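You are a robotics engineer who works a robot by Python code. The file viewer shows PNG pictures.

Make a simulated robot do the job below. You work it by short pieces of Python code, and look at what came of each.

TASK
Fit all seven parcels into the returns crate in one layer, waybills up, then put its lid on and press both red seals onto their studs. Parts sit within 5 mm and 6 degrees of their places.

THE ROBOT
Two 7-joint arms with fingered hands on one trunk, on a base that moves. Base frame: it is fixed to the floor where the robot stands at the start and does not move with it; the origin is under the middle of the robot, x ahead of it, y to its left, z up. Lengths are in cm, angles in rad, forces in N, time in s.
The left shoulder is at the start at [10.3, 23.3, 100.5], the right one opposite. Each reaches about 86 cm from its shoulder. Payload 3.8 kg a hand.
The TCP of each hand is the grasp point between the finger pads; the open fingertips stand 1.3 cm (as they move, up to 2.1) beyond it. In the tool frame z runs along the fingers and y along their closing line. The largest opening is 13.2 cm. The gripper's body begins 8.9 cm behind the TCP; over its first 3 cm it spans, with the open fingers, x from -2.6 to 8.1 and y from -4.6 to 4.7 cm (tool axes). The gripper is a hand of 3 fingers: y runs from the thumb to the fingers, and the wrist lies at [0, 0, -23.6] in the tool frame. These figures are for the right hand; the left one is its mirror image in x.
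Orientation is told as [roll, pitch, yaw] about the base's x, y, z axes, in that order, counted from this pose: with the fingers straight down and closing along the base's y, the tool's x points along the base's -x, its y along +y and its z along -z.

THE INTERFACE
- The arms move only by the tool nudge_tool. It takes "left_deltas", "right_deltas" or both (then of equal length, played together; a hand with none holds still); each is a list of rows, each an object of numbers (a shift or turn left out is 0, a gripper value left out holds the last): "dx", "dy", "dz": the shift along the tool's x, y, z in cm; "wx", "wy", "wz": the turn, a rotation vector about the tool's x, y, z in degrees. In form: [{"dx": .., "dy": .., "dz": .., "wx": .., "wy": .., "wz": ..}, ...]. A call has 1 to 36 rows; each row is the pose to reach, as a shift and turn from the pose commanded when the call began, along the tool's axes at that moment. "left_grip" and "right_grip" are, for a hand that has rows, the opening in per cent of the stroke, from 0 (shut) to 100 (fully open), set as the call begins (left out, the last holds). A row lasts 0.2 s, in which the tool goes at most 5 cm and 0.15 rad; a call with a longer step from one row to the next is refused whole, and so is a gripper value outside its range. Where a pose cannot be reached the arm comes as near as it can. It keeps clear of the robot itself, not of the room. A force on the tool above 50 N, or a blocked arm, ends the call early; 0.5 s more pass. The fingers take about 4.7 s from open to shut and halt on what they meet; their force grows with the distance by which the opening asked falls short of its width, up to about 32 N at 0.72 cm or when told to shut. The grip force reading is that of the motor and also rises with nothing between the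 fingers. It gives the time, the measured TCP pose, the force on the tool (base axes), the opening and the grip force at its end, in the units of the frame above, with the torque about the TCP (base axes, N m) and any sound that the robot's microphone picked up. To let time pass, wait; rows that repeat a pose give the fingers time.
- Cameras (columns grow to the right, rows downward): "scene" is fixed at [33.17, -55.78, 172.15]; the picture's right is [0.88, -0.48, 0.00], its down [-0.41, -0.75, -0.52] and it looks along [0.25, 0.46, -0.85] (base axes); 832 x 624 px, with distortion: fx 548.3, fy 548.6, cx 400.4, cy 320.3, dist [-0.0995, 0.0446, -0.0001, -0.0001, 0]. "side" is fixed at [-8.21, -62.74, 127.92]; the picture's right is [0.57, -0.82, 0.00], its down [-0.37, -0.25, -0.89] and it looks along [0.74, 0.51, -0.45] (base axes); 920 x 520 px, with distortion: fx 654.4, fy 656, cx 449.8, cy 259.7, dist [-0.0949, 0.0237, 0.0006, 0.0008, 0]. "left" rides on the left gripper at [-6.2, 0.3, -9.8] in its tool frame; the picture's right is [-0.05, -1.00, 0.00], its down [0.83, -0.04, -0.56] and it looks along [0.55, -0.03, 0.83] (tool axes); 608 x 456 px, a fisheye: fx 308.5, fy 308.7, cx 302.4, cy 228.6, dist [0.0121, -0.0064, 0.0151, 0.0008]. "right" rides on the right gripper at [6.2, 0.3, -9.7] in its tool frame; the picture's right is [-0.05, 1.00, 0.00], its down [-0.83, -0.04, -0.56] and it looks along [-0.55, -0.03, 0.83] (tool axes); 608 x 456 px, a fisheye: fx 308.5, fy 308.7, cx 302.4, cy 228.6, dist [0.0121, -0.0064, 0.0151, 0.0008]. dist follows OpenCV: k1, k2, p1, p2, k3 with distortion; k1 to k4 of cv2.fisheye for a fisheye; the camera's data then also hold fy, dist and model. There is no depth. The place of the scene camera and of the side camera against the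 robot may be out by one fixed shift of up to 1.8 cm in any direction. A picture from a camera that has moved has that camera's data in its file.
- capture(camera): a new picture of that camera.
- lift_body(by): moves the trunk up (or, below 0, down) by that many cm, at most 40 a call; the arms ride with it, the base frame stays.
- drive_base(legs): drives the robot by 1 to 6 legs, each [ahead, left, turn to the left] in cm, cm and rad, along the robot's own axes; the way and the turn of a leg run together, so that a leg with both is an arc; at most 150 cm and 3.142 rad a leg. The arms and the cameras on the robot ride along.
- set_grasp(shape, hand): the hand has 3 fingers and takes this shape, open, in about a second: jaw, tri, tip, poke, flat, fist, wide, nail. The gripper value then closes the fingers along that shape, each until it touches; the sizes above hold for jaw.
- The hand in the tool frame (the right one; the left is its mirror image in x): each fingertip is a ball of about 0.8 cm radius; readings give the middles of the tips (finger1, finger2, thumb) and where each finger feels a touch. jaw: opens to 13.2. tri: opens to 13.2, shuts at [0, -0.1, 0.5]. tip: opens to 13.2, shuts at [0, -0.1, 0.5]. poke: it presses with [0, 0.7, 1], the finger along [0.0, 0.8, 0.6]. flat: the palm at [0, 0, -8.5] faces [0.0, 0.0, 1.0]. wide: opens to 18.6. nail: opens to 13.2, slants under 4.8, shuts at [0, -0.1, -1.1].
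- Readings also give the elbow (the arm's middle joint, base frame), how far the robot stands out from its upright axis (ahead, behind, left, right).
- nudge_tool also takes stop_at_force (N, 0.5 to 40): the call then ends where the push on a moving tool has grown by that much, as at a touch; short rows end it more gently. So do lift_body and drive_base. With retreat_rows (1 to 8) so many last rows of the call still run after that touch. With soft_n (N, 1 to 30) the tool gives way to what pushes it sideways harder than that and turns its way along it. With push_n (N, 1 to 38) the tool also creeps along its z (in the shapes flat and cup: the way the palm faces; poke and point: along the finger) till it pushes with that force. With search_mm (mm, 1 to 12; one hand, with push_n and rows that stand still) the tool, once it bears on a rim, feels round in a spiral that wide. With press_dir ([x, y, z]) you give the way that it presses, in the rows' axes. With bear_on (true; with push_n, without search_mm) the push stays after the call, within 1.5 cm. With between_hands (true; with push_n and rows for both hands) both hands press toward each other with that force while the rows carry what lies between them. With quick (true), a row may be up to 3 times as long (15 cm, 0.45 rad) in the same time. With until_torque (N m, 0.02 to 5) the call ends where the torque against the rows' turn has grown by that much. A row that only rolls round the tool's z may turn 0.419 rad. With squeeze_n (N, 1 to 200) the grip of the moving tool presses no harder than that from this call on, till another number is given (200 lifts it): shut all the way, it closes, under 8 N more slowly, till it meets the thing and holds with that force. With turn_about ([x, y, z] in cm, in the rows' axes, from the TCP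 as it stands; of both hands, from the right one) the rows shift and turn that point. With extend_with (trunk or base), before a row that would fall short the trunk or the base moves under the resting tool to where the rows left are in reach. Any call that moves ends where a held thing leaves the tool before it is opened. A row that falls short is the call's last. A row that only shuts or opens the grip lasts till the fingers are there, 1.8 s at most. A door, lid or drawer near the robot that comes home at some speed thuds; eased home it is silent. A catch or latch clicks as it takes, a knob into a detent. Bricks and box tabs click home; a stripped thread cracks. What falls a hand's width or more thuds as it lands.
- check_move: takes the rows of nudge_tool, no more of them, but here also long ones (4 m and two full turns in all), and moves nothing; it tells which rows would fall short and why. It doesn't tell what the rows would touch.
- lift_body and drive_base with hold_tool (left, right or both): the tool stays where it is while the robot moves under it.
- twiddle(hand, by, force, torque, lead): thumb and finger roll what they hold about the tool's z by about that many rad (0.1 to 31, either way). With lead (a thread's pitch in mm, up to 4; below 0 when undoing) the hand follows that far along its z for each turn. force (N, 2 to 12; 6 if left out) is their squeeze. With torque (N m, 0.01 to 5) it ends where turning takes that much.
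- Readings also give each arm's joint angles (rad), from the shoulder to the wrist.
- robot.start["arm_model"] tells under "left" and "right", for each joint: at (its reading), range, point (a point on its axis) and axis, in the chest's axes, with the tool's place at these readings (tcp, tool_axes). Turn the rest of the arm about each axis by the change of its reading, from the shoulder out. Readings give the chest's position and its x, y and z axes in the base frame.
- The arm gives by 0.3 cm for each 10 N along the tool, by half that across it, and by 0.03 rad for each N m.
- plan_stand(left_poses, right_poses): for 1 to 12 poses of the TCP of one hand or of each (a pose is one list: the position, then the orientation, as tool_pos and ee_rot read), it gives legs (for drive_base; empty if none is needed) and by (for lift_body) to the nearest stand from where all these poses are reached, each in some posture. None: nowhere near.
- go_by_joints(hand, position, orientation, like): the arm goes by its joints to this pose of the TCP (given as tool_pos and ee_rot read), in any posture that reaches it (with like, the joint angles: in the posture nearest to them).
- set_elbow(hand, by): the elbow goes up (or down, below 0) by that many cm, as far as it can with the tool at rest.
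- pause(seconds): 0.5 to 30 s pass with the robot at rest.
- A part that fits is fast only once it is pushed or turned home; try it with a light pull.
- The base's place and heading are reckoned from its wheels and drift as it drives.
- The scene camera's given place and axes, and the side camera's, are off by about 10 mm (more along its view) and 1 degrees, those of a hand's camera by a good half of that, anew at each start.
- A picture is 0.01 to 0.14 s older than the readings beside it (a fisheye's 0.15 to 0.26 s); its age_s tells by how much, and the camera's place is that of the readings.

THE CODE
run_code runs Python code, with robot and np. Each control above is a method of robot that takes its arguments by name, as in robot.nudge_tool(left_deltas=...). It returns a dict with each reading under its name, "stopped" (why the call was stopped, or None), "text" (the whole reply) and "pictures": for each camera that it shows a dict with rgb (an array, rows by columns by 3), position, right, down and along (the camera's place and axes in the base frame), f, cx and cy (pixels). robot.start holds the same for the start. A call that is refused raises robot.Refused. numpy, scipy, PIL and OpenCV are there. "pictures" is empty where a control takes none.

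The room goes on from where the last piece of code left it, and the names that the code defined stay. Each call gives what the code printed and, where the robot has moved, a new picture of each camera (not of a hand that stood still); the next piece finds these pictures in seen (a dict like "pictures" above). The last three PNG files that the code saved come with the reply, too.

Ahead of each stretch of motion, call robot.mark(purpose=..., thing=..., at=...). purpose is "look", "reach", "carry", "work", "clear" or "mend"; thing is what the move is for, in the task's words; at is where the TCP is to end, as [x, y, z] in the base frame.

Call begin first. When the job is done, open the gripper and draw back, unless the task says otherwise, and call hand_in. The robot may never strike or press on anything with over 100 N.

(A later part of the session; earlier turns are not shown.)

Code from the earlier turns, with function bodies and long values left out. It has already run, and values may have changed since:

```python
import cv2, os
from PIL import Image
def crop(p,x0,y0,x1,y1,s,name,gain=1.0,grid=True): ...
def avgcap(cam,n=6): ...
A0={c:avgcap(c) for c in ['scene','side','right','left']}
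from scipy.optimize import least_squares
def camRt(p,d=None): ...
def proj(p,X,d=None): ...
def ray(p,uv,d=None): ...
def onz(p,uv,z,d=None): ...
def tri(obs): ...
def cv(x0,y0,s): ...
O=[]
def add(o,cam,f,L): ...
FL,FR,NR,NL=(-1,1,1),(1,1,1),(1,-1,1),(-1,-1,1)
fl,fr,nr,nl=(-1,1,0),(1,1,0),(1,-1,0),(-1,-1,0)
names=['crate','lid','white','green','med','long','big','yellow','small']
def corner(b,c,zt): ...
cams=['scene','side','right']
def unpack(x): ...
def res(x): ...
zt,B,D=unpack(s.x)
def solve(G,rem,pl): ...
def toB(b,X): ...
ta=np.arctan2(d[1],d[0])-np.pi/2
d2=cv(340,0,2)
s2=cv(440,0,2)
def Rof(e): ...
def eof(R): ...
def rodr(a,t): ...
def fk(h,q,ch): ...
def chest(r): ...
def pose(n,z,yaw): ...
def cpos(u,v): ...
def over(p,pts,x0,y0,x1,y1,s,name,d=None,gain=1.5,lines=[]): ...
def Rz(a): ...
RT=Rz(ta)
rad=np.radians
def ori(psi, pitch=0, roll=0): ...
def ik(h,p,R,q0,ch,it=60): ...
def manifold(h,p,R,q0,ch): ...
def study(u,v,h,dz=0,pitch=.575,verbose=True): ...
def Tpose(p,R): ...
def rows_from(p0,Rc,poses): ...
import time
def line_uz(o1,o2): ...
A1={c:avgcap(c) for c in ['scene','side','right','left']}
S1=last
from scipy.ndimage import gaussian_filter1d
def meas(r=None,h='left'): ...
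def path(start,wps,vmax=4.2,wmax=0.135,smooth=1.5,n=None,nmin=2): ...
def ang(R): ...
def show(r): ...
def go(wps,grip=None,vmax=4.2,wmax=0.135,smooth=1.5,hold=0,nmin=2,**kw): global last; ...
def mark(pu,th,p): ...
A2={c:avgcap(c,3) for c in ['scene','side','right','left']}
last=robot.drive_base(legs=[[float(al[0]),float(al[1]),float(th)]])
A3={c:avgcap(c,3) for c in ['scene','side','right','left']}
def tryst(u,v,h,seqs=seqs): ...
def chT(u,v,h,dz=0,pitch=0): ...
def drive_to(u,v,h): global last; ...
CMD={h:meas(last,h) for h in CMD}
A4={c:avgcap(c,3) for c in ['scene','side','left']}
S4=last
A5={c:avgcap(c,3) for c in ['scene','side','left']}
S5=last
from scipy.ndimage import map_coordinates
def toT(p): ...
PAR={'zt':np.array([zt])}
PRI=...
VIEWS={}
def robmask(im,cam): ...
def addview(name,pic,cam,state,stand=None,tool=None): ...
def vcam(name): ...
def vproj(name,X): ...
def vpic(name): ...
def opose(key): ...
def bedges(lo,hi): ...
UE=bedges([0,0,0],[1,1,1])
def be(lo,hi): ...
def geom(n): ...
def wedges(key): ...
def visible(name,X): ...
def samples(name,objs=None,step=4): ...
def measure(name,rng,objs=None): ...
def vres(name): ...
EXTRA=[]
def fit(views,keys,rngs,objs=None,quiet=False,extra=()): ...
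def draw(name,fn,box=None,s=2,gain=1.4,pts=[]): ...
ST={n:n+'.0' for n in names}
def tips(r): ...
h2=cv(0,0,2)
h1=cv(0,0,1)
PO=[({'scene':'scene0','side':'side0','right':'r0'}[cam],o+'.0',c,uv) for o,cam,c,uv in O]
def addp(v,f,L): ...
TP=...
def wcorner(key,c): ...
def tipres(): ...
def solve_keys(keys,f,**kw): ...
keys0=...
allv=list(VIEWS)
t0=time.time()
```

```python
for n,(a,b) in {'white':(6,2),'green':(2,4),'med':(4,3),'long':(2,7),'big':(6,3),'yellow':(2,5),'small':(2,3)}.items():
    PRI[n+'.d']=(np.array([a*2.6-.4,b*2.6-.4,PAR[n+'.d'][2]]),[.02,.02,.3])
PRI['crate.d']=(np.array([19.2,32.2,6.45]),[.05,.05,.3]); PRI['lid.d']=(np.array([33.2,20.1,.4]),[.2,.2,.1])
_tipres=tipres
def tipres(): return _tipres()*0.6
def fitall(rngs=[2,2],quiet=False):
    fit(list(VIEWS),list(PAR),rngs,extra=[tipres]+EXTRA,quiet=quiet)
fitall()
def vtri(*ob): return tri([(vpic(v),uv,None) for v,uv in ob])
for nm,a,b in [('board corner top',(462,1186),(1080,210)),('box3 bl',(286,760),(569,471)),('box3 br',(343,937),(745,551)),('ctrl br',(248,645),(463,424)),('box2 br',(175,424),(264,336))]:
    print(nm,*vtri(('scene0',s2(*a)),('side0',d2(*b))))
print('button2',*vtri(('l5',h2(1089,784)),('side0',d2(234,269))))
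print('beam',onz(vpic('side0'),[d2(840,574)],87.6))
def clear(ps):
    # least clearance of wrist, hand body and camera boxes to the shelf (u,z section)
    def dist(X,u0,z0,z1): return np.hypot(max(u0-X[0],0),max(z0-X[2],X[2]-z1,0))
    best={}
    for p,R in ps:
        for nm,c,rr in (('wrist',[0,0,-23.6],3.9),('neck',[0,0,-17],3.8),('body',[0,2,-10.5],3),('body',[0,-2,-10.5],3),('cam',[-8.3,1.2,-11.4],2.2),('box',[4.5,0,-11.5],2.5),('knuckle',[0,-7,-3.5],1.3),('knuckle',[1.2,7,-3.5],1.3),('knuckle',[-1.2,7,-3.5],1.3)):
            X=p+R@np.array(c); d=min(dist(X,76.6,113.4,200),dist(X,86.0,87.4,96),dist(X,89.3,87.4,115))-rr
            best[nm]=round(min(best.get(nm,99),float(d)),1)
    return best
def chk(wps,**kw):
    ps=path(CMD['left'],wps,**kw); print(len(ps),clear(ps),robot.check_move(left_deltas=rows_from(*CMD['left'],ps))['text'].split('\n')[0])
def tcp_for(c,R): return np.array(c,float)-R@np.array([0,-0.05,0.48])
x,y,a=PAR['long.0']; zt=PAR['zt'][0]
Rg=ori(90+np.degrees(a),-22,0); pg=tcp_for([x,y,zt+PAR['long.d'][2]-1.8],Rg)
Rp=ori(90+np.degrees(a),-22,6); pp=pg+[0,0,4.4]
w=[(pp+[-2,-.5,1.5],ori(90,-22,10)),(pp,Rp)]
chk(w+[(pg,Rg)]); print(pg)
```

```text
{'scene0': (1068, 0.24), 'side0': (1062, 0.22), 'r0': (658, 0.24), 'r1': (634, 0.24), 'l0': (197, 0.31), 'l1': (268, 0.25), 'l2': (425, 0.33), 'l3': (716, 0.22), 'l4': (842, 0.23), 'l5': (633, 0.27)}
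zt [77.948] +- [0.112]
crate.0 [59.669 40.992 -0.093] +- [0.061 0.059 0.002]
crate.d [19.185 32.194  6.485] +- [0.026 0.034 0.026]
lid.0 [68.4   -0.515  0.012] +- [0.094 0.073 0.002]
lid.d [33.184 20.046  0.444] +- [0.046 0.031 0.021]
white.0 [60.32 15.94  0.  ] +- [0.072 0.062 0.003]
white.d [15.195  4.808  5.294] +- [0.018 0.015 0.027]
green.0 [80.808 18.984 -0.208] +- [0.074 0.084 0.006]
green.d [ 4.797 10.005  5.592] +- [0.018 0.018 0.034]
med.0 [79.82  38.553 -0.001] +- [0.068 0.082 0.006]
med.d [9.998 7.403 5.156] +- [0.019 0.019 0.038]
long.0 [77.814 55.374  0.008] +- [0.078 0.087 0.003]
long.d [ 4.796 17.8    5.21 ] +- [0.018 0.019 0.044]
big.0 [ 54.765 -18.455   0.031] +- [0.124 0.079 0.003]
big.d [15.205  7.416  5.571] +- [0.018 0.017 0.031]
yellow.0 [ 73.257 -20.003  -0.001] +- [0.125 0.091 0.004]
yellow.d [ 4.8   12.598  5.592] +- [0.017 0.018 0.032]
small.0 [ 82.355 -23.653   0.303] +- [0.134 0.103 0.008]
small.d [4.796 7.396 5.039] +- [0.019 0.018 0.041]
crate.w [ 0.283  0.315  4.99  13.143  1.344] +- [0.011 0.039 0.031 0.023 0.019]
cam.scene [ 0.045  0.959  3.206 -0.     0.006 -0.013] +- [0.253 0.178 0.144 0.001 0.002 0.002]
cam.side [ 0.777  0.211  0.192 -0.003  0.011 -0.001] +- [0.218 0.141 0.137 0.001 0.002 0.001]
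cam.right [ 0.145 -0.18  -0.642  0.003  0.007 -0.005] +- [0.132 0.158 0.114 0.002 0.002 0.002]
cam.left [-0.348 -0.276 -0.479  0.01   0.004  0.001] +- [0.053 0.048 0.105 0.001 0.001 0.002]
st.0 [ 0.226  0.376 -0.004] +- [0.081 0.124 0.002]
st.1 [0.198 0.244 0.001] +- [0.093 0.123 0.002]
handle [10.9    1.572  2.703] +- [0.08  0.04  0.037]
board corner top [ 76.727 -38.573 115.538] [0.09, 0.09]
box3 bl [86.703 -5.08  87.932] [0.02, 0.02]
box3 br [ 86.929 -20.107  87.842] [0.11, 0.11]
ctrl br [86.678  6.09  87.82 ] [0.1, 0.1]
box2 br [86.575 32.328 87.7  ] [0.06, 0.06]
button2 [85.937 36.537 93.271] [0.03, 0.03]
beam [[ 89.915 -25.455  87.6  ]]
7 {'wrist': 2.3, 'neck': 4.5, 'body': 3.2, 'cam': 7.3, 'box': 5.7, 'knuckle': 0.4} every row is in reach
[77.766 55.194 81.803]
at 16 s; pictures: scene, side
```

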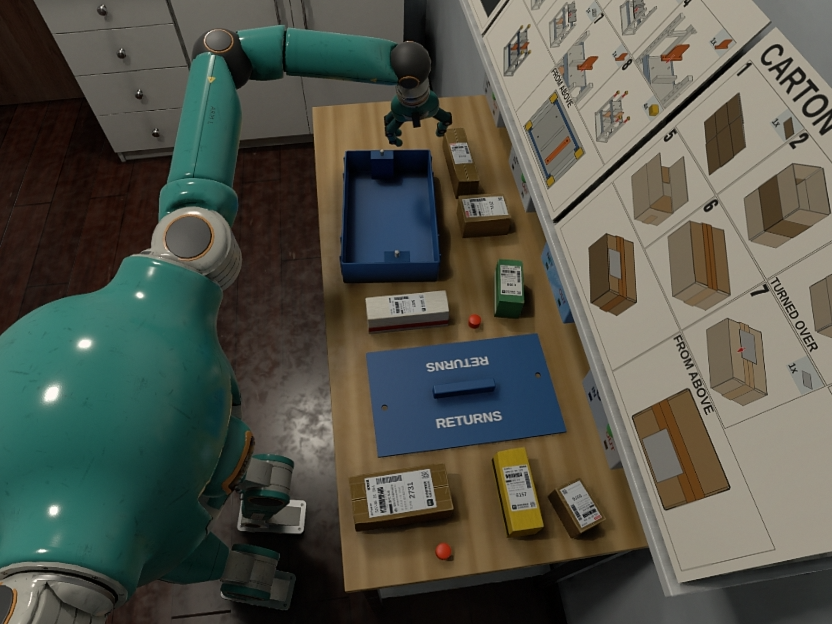

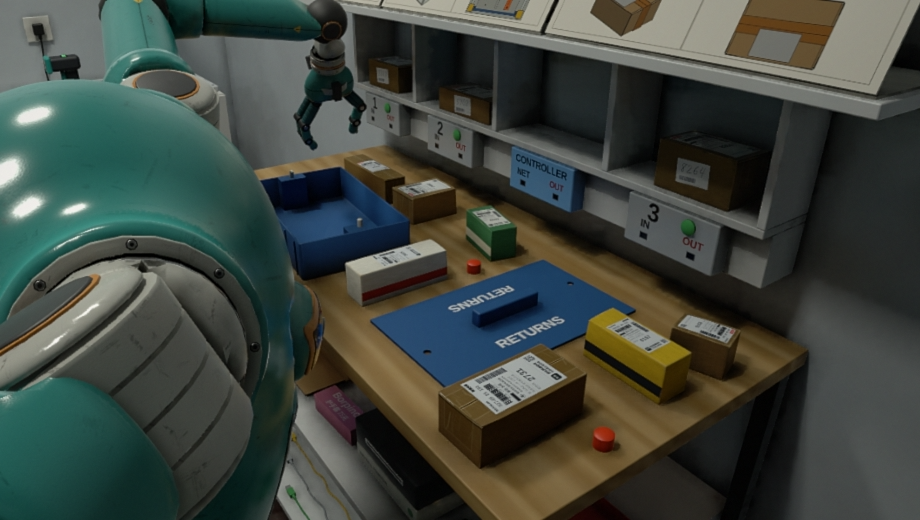

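```python
def intool(v,r,uv,xx):
    p,R=meas(r); V=VIEWS[v]; t,d=ray(V['p'],uv,PAR['cam.left']); t=R.T@(t-p); d=d@R
    return t+d*((xx-t[0])/d[:,0])[:,None]
for xx in (-2.0,-2.25):
    print('f1',intool('l5',S5,[h2(189,536),h2(133,550),h2(243,522),h2(308,410),h2(263,415),h2(352,405)],xx))
for xx in (-.9,-1.15):
    print('th',intool('l5',S5,[h2(1031,623),h2(1081,645),h2(971,605),h2(892,497),h2(938,510)],xx))
print('open',intool('l1',S1,[h2(178,540),h2(221,417)],-2.15),intool('l1',S1,[h2(1020,620),h2(993,500)],-1.0))
crop(A5['side'],280,0,390,160,7,'a.png',1.8)
```

```text
f1 [[-2.     5.903 -4.995]
 [-2.     6.631 -5.385]
 [-2.     5.232 -4.621]
 [-2.     5.516 -1.677]
 [-2.     6.299 -1.884]
 [-2.     4.779 -1.468]]
f1 [[-2.25   5.636 -5.262]
 [-2.25   6.325 -5.631]
 [-2.25   5.001 -4.907]
 [-2.25   5.27  -2.119]
 [-2.25   6.011 -2.315]
 [-2.25   4.572 -1.92 ]]
th [[-0.9   -5.858 -5.061]
 [-0.9   -6.603 -5.603]
 [-0.9   -4.906 -4.604]
 [-0.9   -4.583 -1.905]
 [-0.9   -5.405 -2.263]]
th [[-1.15  -5.571 -5.274]
 [-1.15  -6.284 -5.793]
 [-1.15  -4.66  -4.837]
 [-1.15  -4.35  -2.253]
 [-1.15  -5.137 -2.596]]
open [[-2.15   5.734 -5.158]
 [-2.15   6.782 -2.152]] [[-1.    -5.7   -4.994]
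 [-1.    -6.893 -1.994]]
at 16 s; pictures: a.png
```

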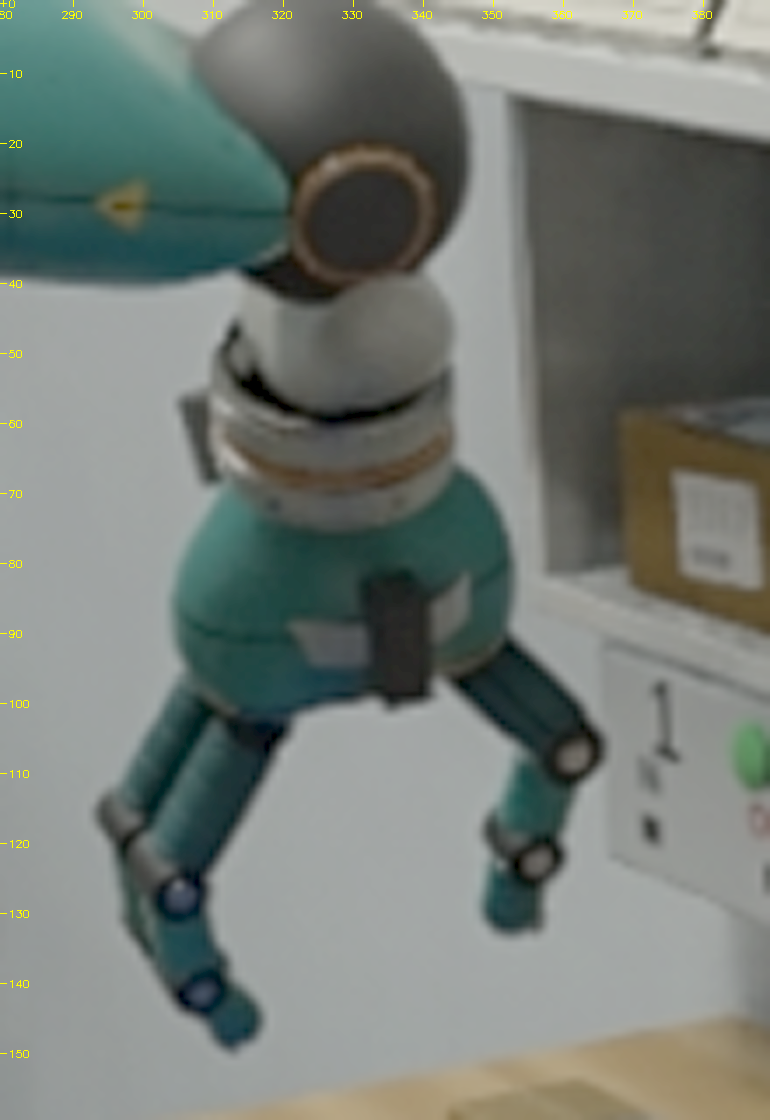

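```python
NV=[6]
def snap(cams=('left',),n=3):
    i=NV[0]; NV[0]+=1; out=[]
    for c in cams:
        nm={'left':'l','scene':'scene','side':'side'}[c]+str(i); addview(nm,avgcap(c,n),c,ST,tool=last); out.append(nm)
    return out
mark('reach','long brown parcel',pg)
r=go(w,vmax=3)
v=snap(); fit(v,['n.'+v[0]],[8,4,2]); print(PAR['n.'+v[0]])
fitall(quiet=True)
for k in ('zt','long.0','long.d','crate.0','cam.left','n.'+v[0]): print(k,PAR[k])
draw(v[0],'a.png',pts=tips(last))
```

```text
t 18.0 stopped None | p [77.78 55.04 86.23] ori [ 90.13 -22.     5.96] | cmd-p [-0.01  0.15 -0.03] F [ 0.5  0.5 -0.2] gap 6.89 0.0
   tips [[-1.22, 4.29, 0.52], [1.2, 4.28, 0.5], [0.04, -4.4, 0.41]] q [1.749, 1.707, -1.73, 0.977, -1.489, 1.15, -0.094] elbow [ 47.  38. 114.] chest [15.01, -17.59, 108.39]
    left joints allow a turn about the tool's z of [2.793, -2.967]
    stops so far 1
{'l6': (292, 0.63)}
[ 0.066 -0.356  0.037  0.004  0.001  0.   ]
zt [77.957]
long.0 [77.831 55.085  0.003]
long.d [ 4.79  17.799  5.194]
crate.0 [59.683 40.814 -0.096]
cam.left [-0.294 -0.265 -0.374  0.009  0.003  0.003]
n.l6 [ 0.048 -0.182  0.026  0.002  0.    -0.   ]
at 18 s; pictures: scene, left, side, a.png
```

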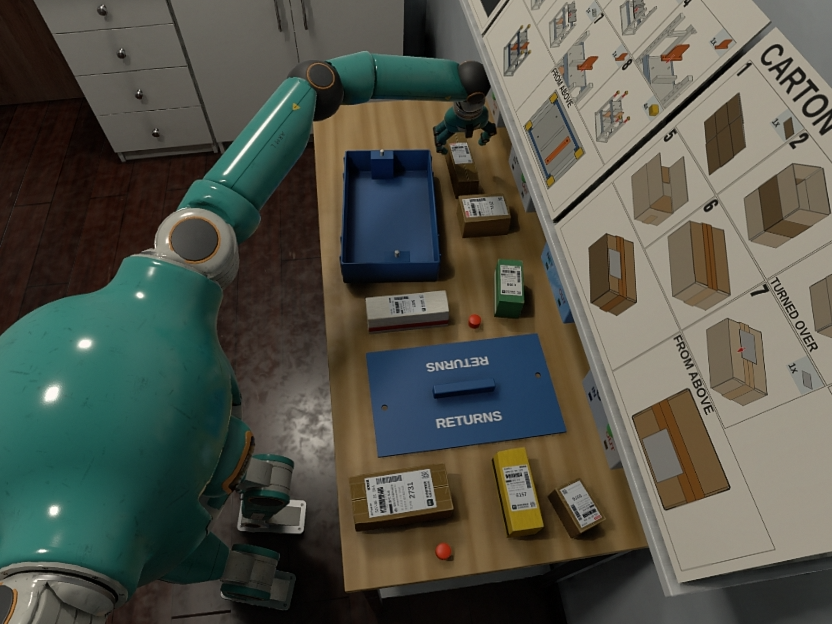

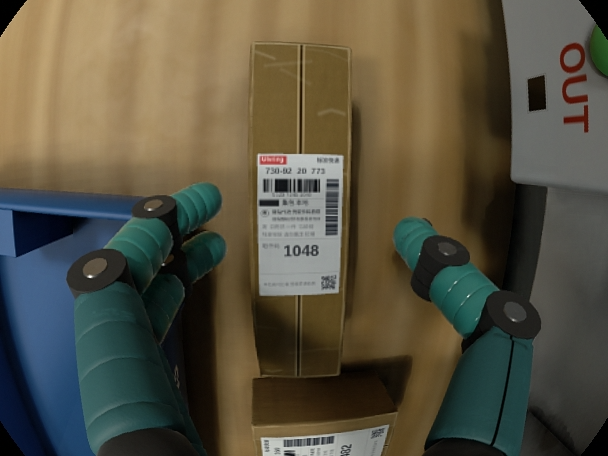

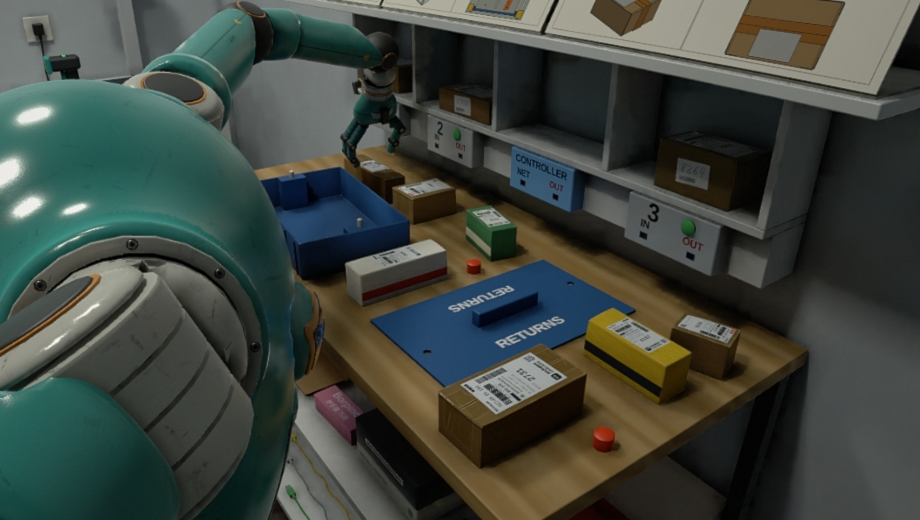

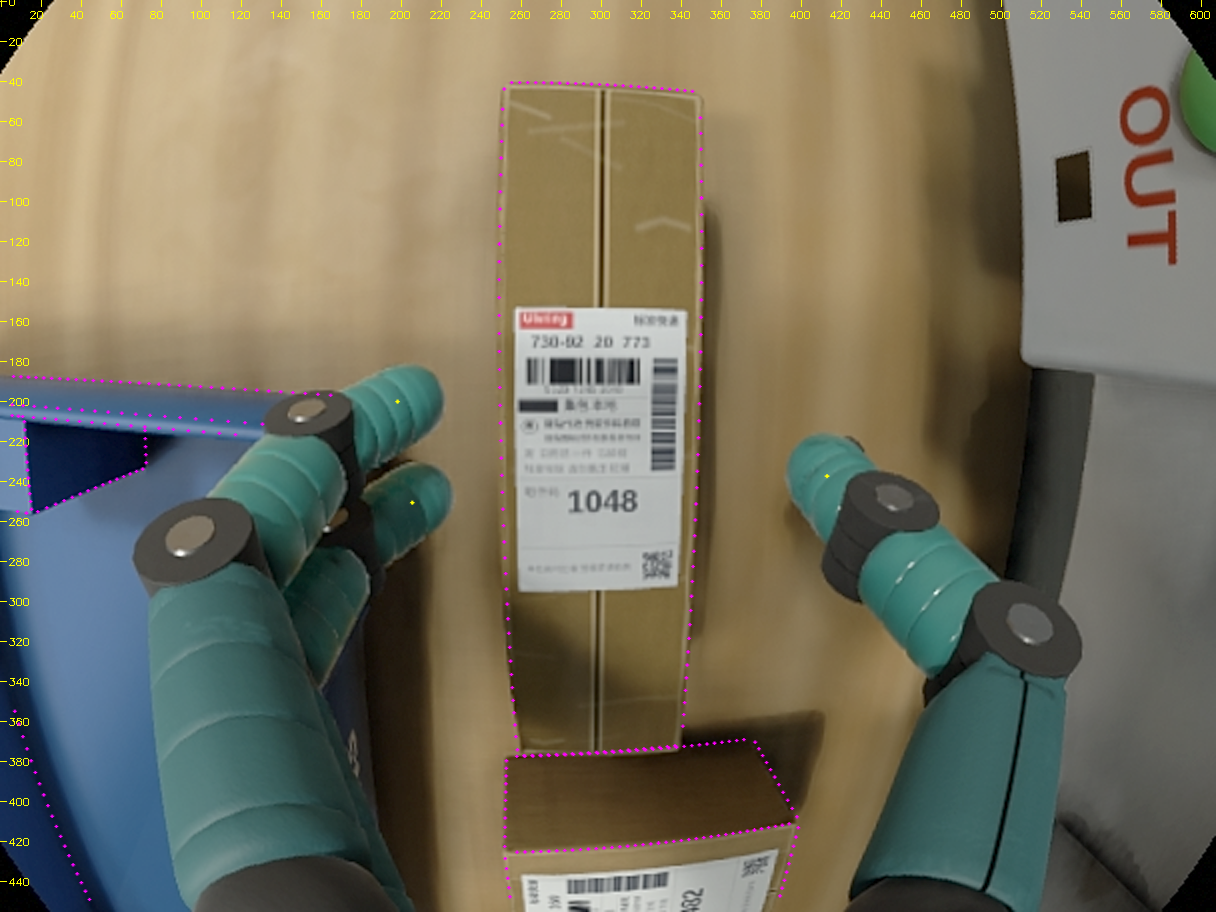

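```python
for k in PRI:
    if k.startswith('n.'): PRI[k]=(0,[.13]*3+[.003]*3)
_addview=addview
def addview(name,pic,cam,state,stand=None,tool=None):
    _addview(name,pic,cam,state,stand,tool); VIEWS[name]['cmd']=CMD['left']
    if cam=='left': PRI['n.'+name]=(0,[.13]*3+[.003]*3)
VIEWS['l6']['cmd']=CMD['left']
def vtool(v):
    V=VIEWS[v]; p,R=meas(V['tool']); d=PAR['cam.left']
    t0=V['t0']+V['R0']@d[:3]; Rc0=V['R0']@cv2.Rodrigues(d[3:6])[0]
    Rc,t=vcam(v); Q=Rc@Rc0.T
    return t+Q@(p-t0),Q@R
def corr(v,p,R):
    # command that brings the true tool to (p,R), from the offset seen in view v
    pv,Rv=vtool(v); pc,Rc=VIEWS[v]['cmd']
    return np.array(p,float)+pc-pv, Rc@Rv.T@R
fitall([3,2],quiet=True)
for k in ('zt','long.0','long.d','crate.0','cam.left','n.l4','n.l5','n.l6'): print(k,PAR[k])
print(vtool('l6')[0],ang(vtool('l6')[1]))
x,y,a=PAR['long.0']; zt=PAR['zt'][0]
Rg=ori(90+np.degrees(a),-22,0); pg=tcp_for([x,y,zt+PAR['long.d'][2]-1.8],Rg)
g=corr('l6',pg,Rg); print(pg,g[0])
r=go([(g[0]+[0,0,2.4],g[1]),g],vmax=1.5,smooth=.5)
r=go([g],grip=0,squeeze_n=14,nmin=1)
print(r['text'])
```

```text
zt [77.984]
long.0 [77.842 55.166  0.005]
long.d [ 4.793 17.801  5.2  ]
crate.0 [59.676 40.826 -0.096]
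cam.left [-0.302 -0.292 -0.467  0.009  0.004  0.002]
n.l4 [ 0.009  0.139  0.035 -0.001 -0.    -0.001]
n.l5 [-0.006  0.14   0.062 -0.002  0.001  0.002]
n.l6 [ 0.081 -0.27   0.064  0.001 -0.    -0.002]
[77.868 55.301 86.12 ] [ 90.234 -22.034   5.925]
[77.793 54.986 81.829] [77.691 54.878 81.913]
t 19.6 stopped None | p [77.83 54.78 81.78] ori [ 90.59 -22.06   0.29] | cmd-p [-0.13  0.1   0.13] F [ 0.1 -0.4 -0.5] gap 6.89 0.1
   tips [[-1.22, 4.29, 0.52], [1.2, 4.28, 0.5], [0.04, -4.4, 0.41]] q [1.653, 1.559, -1.738, 0.794, -1.417, 1.178, -0.126] elbow [ 51.  36. 111.] chest [15.01, -17.58, 108.39]
    left joints allow a turn about the tool's z of [2.793, -3.142]
    stops so far 1
t 21.5 stopped None | p [77.83 54.79 81.76] ori [ 90.65 -22.06   0.46] | cmd-p [-0.14  0.09  0.15] F [-0.8  0.6  0.5] gap 4.52 13.6
   tips [[-1.21, 3.16, 0.54], [1.22, 3.1, 0.49], [-0.01, -2.95, 0.45]] q [1.651, 1.559, -1.738, 0.794, -1.417, 1.176, -0.126] elbow [ 51.  36. 111.] chest [15.02, -17.58, 108.39]
    left_mean force [-0.18, 0.02, -0.03]
    left_touch [[-1.05, 2.48, 0.48], [1.21, 2.61, 0.53], [0.02, -2.44, 0.41]]
    right_mean force [-0.04, 0.2, -0.07]
    left joints allow a turn about the tool's z of [2.793, -3.142]
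    stops so far 1
time_s: 21.5
left_tool_pos: [92.38, 22.93, 81.76]
left_ee_rot: [-0.008, -0.385, 1.212]
left_ft_force: [-0.5, 0.8, 0.5]
left_mean force: [-0.18, 0.02, -0.03]
left_wrist_torque: [0.0, 0.0, -0.02]
left_finger_gap: 4.52
left_finger_force: 13.6
left_shape: jaw
left_fingertips: [[-1.21, 3.16, 0.54], [1.22, 3.1, 0.49], [-0.01, -2.95, 0.45]]
left_touch: [[-1.05, 2.48, 0.48], [1.21, 2.61, 0.53], [0.02, -2.44, 0.41]]
left_joint angles: [1.651, 1.559, -1.738, 0.794, -1.417, 1.176, -0.126]
left_elbow: [60.31, 14.9, 111.18]
right_tool_pos: [-0.05, -69.73, 84.93]
right_ee_rot: [-0.001, 0.001, -1.63]
right_ft_force: [0.9, 0.1, 0.8]
right_mean force: [-0.04, 0.2, -0.07]
right_wrist_torque: [0.0, -0.01, 0.01]
right_finger_gap: 13.2
right_finger_force: 0.1
right_shape: jaw
right_fingertips: [[1.24, 7.46, 0.51], [-1.24, 7.38, 0.51], [0.02, -7.51, 0.38]]
right_joint angles: [-0.733, 1.117, 1.141, 2.267, -1.592, 1.618, 2.754]
right_elbow: [-25.61, -54.22, 107.38]
left joints allow a turn about the tool's z of: [2.793, -3.142]
trunk travel left (down, up): [-38.4, 9.8]
robot x, y, heading: [11.81, -15.29, -0.581]
stands out: [53.6, 28.0, 79.8, 59.3]
chest position: [15.02, -17.58, 108.39]
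chest axes: [[0.7527, -0.4947, -0.4344], [0.5491, 0.8357, -0.0001], [0.3631, -0.2385, 0.9007]]
stops so far: 1
at 22 s; pictures: scene, left, side
```

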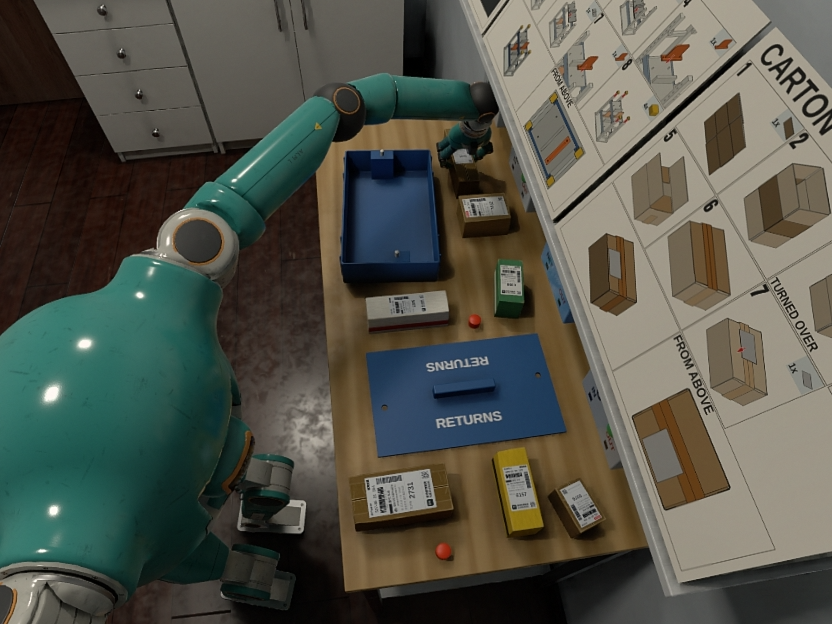

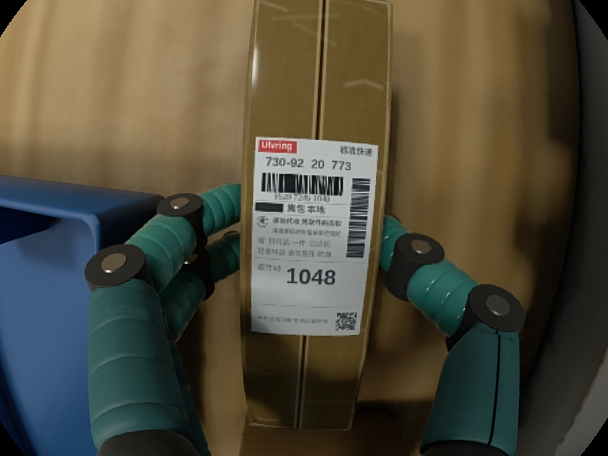

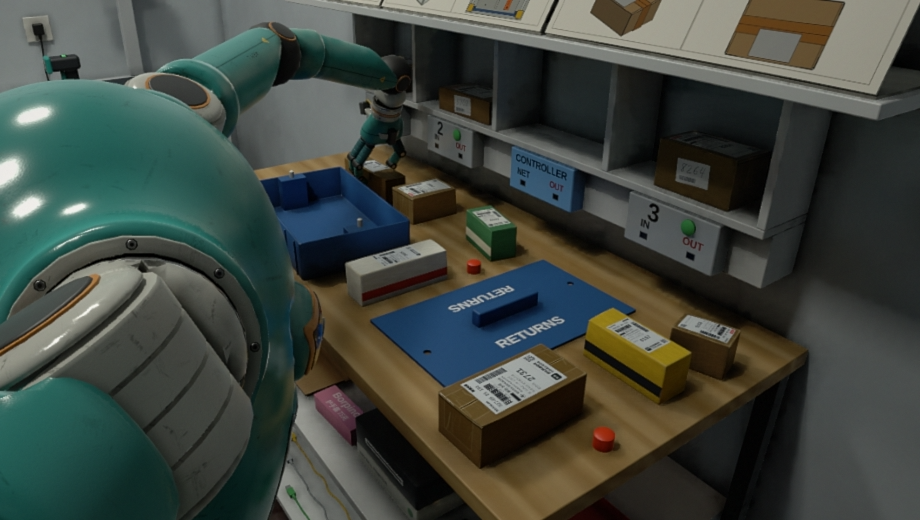

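```python
SLOT={'long':(0,2.6),'yellow':(1.3,-6.5),'small':(-1.3,9.1),'big':(-5.2,-7.8),'white':(6.5,-7.8),'green':(-6.5,10.4),'med':(5.2,10.4),'lid':(0,0)}
def slot(n,turn,z=None,off=(0,0)):
    R,t=opose(ST['crate']); q=t+R@[SLOT[n][0]+off[0],SLOT[n][1]+off[1],PAR['crate.w'][1] if z is None else z]
    return R@Rz(rad(turn)),q
def tool_for(Ro,to,rel): 
    R=Ro@rel[0].T; return to-R@rel[1],R
def relof(key,tool): Ro,to=opose(key); return tool[1].T@Ro,tool[1].T@(to-tool[0])
G1=avgcap('left',2)
REL=relof('long.0',(pg,Rg))
ph,Rh=tool_for(*slot('long',90,7.2),REL); print(ph,ang(Rh))
p0=CMD['left'][0]
w=[(p0+[0,0,1.8],Rg),(p0+[-1,0,5],ori(90,-22,10)),(p0+[-2.8,-.3,8.8],ori(91,-22,14)),([66,49,91.2],ori(112,-22,6)),(ph+[.8,.5,2],ori(155,-22,0)),(ph+[0,0,1.2],Rh),(ph,Rh)]
chk(w,vmax=2.5,wmax=.12,smooth=1)
```

```text
[60.099 43.347 89.029] [174.51 -22.    -0.  ]
21 {'wrist': 2.3, 'neck': 4.9, 'body': 3.4, 'cam': 7.4, 'box': 5.8, 'knuckle': 0.3} every row is in reach
at 22 s; pictures: scene, side
```

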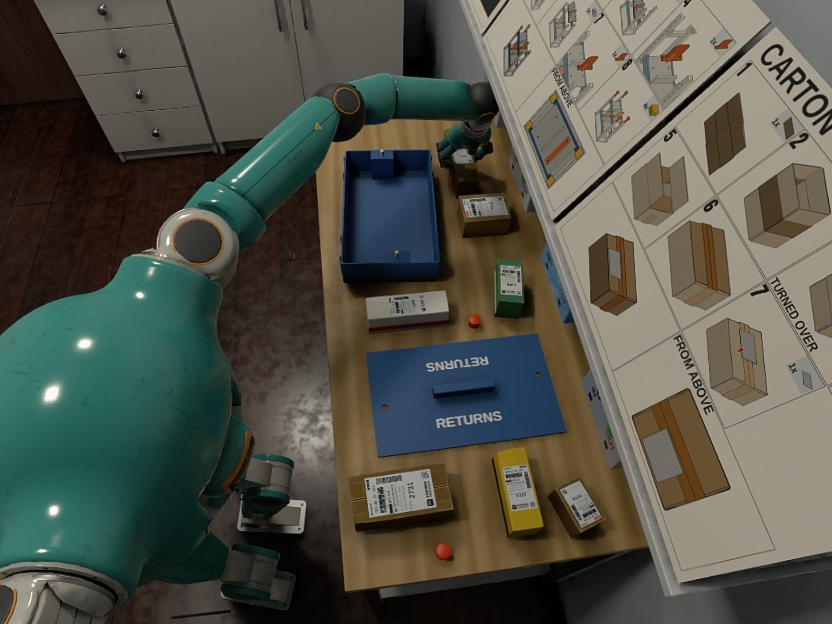

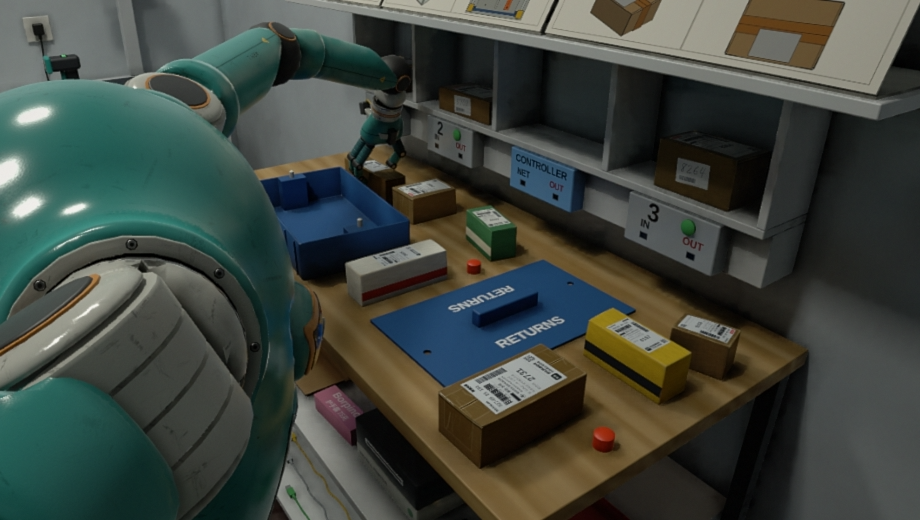

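```python
NK=[1]
def held(n,rel):
    p,R=meas(); Ro=R@rel[0]; to=p+R@rel[1]
    a=np.arctan2(Ro[1,0]-Ro[0,1],Ro[0,0]+Ro[1,1]); w=cv2.Rodrigues(Ro@Rz(-a))[0].ravel()
    key='%s.h%d'%(n,NK[0]); NK[0]+=1
    PAR[key]=np.array([to[0],to[1],a,to[2],w[0],w[1]]); PRI[key]=(PAR[key].copy(),[.4,.4,.04,.25,.04,.04]); ST[n]=key; return key
def report(n):
    Rc,tc=opose(ST['crate']); Ro,to=opose(ST[n]); q=Rc.T@(to-tc); M=Rc.T@Ro
    a=(np.degrees(np.arctan2(M[1,0],M[0,0]))+45)%90-45
    print(n,'off',(q[:2]-SLOT[n]).round(2),'z',round(q[2],2),'yaw',round(a,2),'lean(u,v)',np.degrees(M[:2,2]).round(1))
def look_held(n,rel,box=(325,110,465,290),sbox=(240,130,420,290)):
    key=held(n,rel); v=snap(('left','scene','side'))
    fit(v,[key,'n.'+v[0]],[8,6,4,3,2]); report(n); print('n',PAR['n.'+v[0]],'d',PAR[key]-PRI[key][0])
    draw(v[0],'a.png'); draw(v[1],'b.png',box,6); draw(v[2],'c.png',sbox,6)
    return v
mark('carry','long brown parcel',tool_for(*slot('long',90),REL)[0])
r=go(w,vmax=2.5,wmax=.12,smooth=1)
v=look_held('long',REL)
```

```text
t 23.8 stopped stopped in row 10 (left hand): the held thing left the tool; the commanded pose is now the measured one | p [66.36 49.14 91.19] ori [112.36 -22.     6.42] | cmd-p [0. 0. 0.] F [-0.2 -0.7 -0.4] gap 2.24 0.1
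   tips [[-1.21, 1.8, 0.49], [1.19, 1.9, 0.46], [0.01, -1.78, 0.31]] q [1.866, 2.051, -1.632, 1.606, -1.665, 1.487, 0.562] elbow [ 38.  41. 117.] chest [15.16, -17.59, 108.25]
    left joints allow a turn about the tool's z of [3.491, -2.443]
    stops so far 1
    stopped in row 10 (left hand) the held thing left the tool; the commanded pose is now the measured one
{'l7': (312, 0.22), 'scene7': (956, 0.22), 'side7': (969, 0.22)}
long.h1 [66.931 49.314  0.344 87.388  0.056 -0.112] +- [0.123 0.201 0.007 0.1   0.016 0.025]
long off [6.41 6.54] z 9.4 yaw 25.14 lean(u,v) [-6.1 -3.8]
n [ 0.075 -0.25   0.005  0.005  0.003 -0.   ] d [ 0.215 -0.155 -0.004  0.017  0.018 -0.015]
at 24 s; pictures: scene, left, side, a.png, b.png, c.png
```

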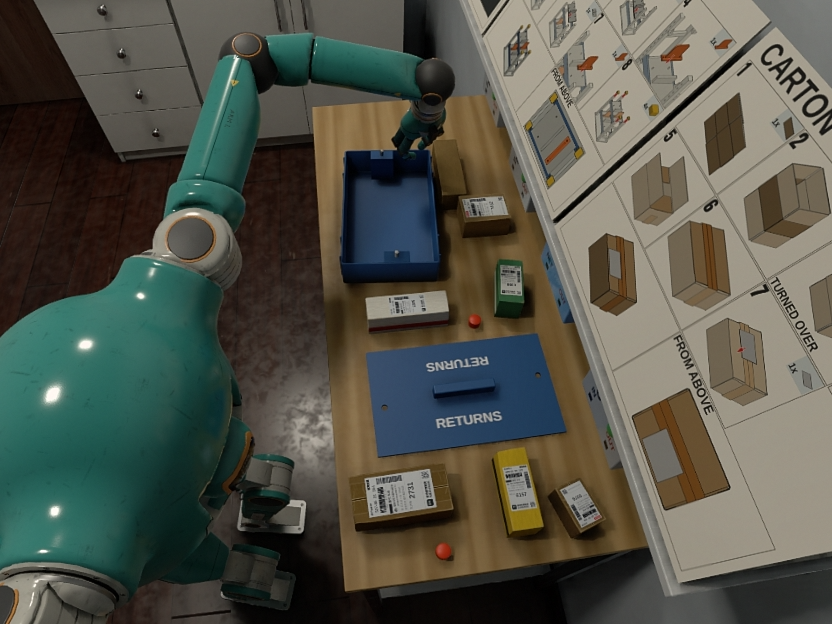

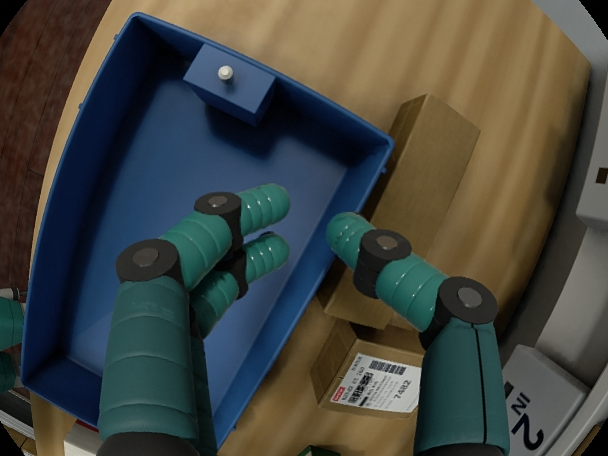

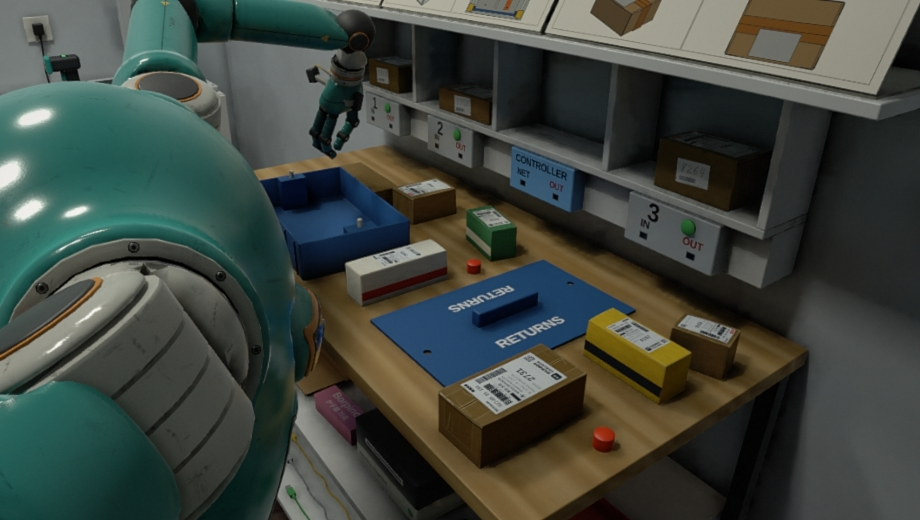

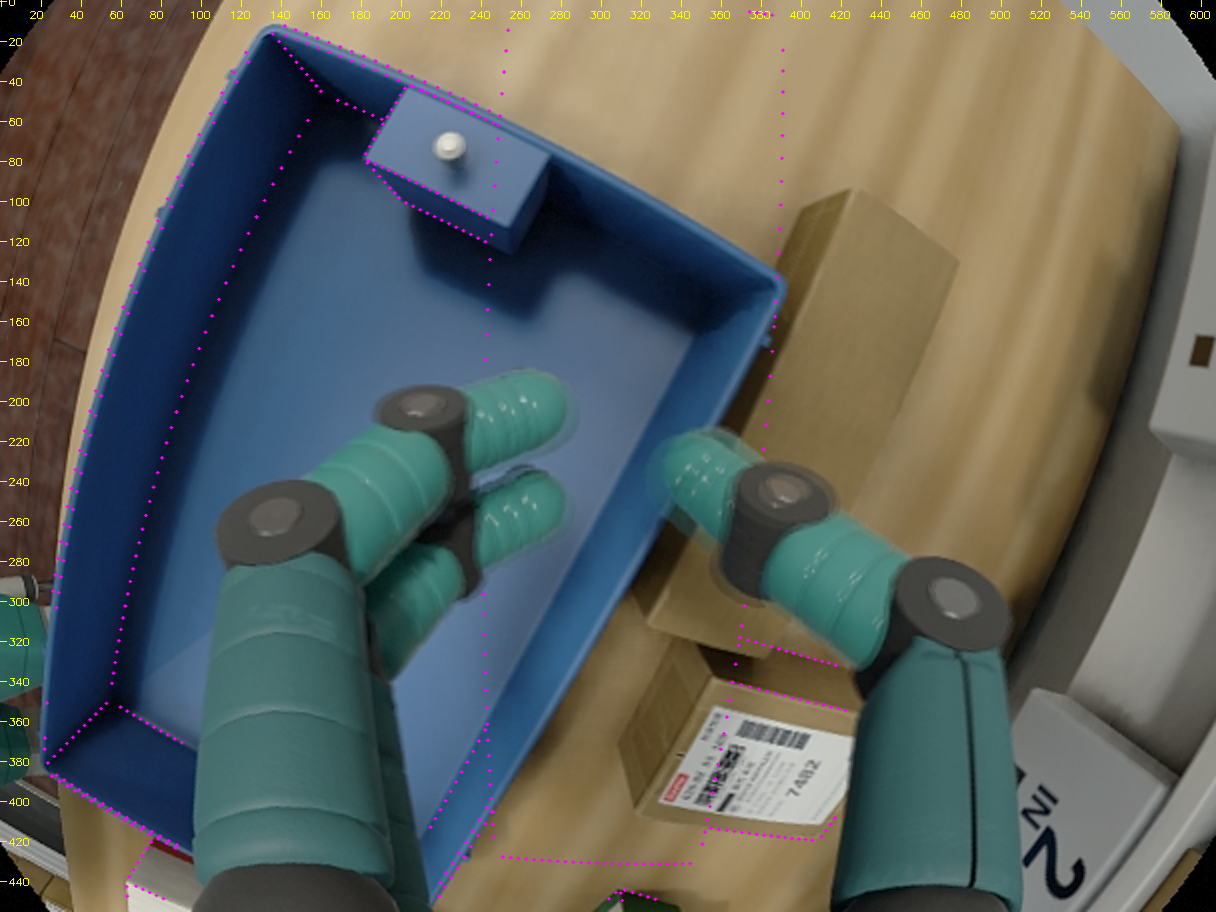

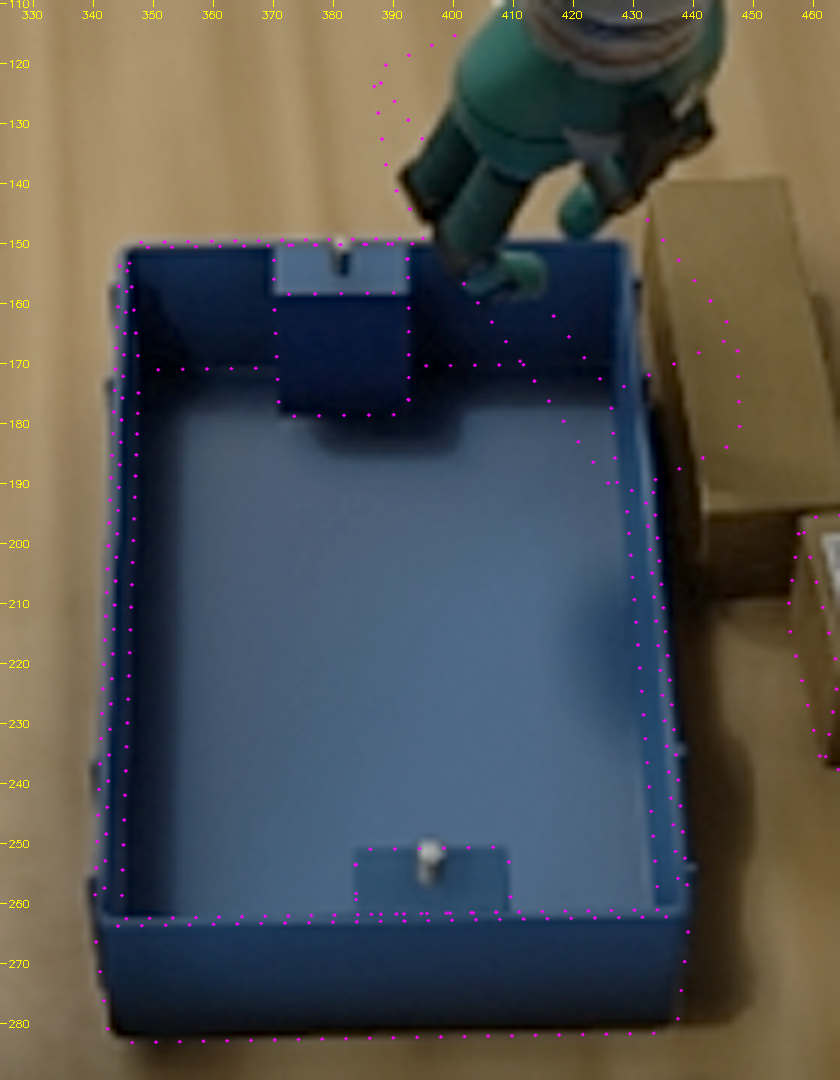

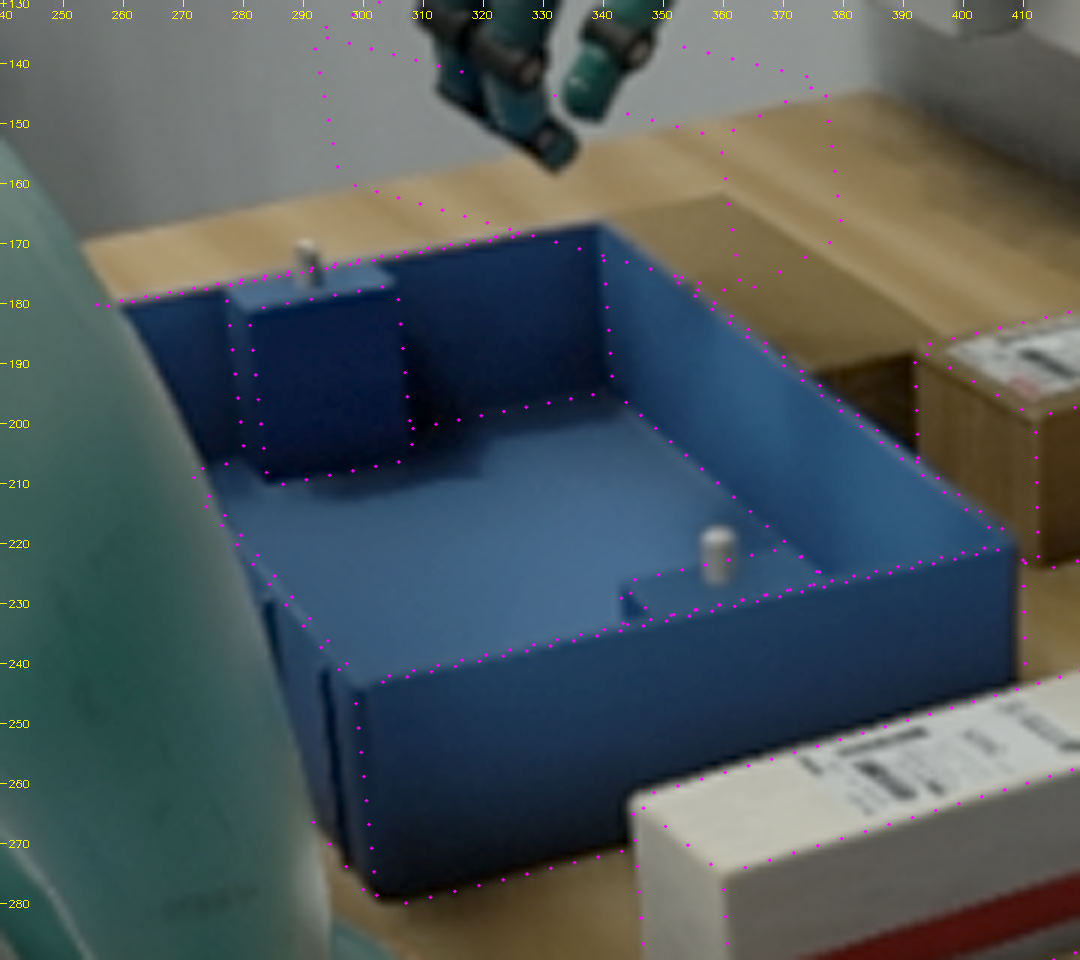

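```python
for k in ('l7','scene7','side7'): del VIEWS[k]
del PAR['n.l7'],PAR['long.h1']
PAR['lside.d']=np.array([5.2,17.8,4.8]); PRI['lside.d']=(PAR['lside.d'].copy(),[.05,.02,.02])
f=cv(325,110,6); X=onz(vpic('scene0'),[f(650,182),f(785,178),f(706,514)],82.8); print(X)
c=(X[1]+X[2])/2; d=X[0]-X[2]
PAR['lside.0']=np.array([c[0],c[1],np.arctan2(d[1],d[0])-np.pi/2]); del ST['long']; ST['lside']='lside.0'
v=snap(('left','scene','side'))
fit(v,['lside.0','n.'+v[0]],[8,5,3,2])
draw(v[0],'a.png',(280,60,520,400),3); crop(VIEWS[v[1]]['p'],415,125,495,225,10,'b.png',2.2)
crop(G1,150,0,500,456,2,'c.png')
```

```text
[[72.372 60.811 82.8  ]
 [77.663 60.492 82.8  ]
 [71.556 42.983 82.8  ]]
{'l8': (571, 0.26), 'scene8': (1032, 0.23), 'side8': (996, 0.22)}
lside.0 [74.523 51.953 -0.049] +- [0.023 0.03  0.004]
at 24 s; pictures: a.png, b.png, c.png
```

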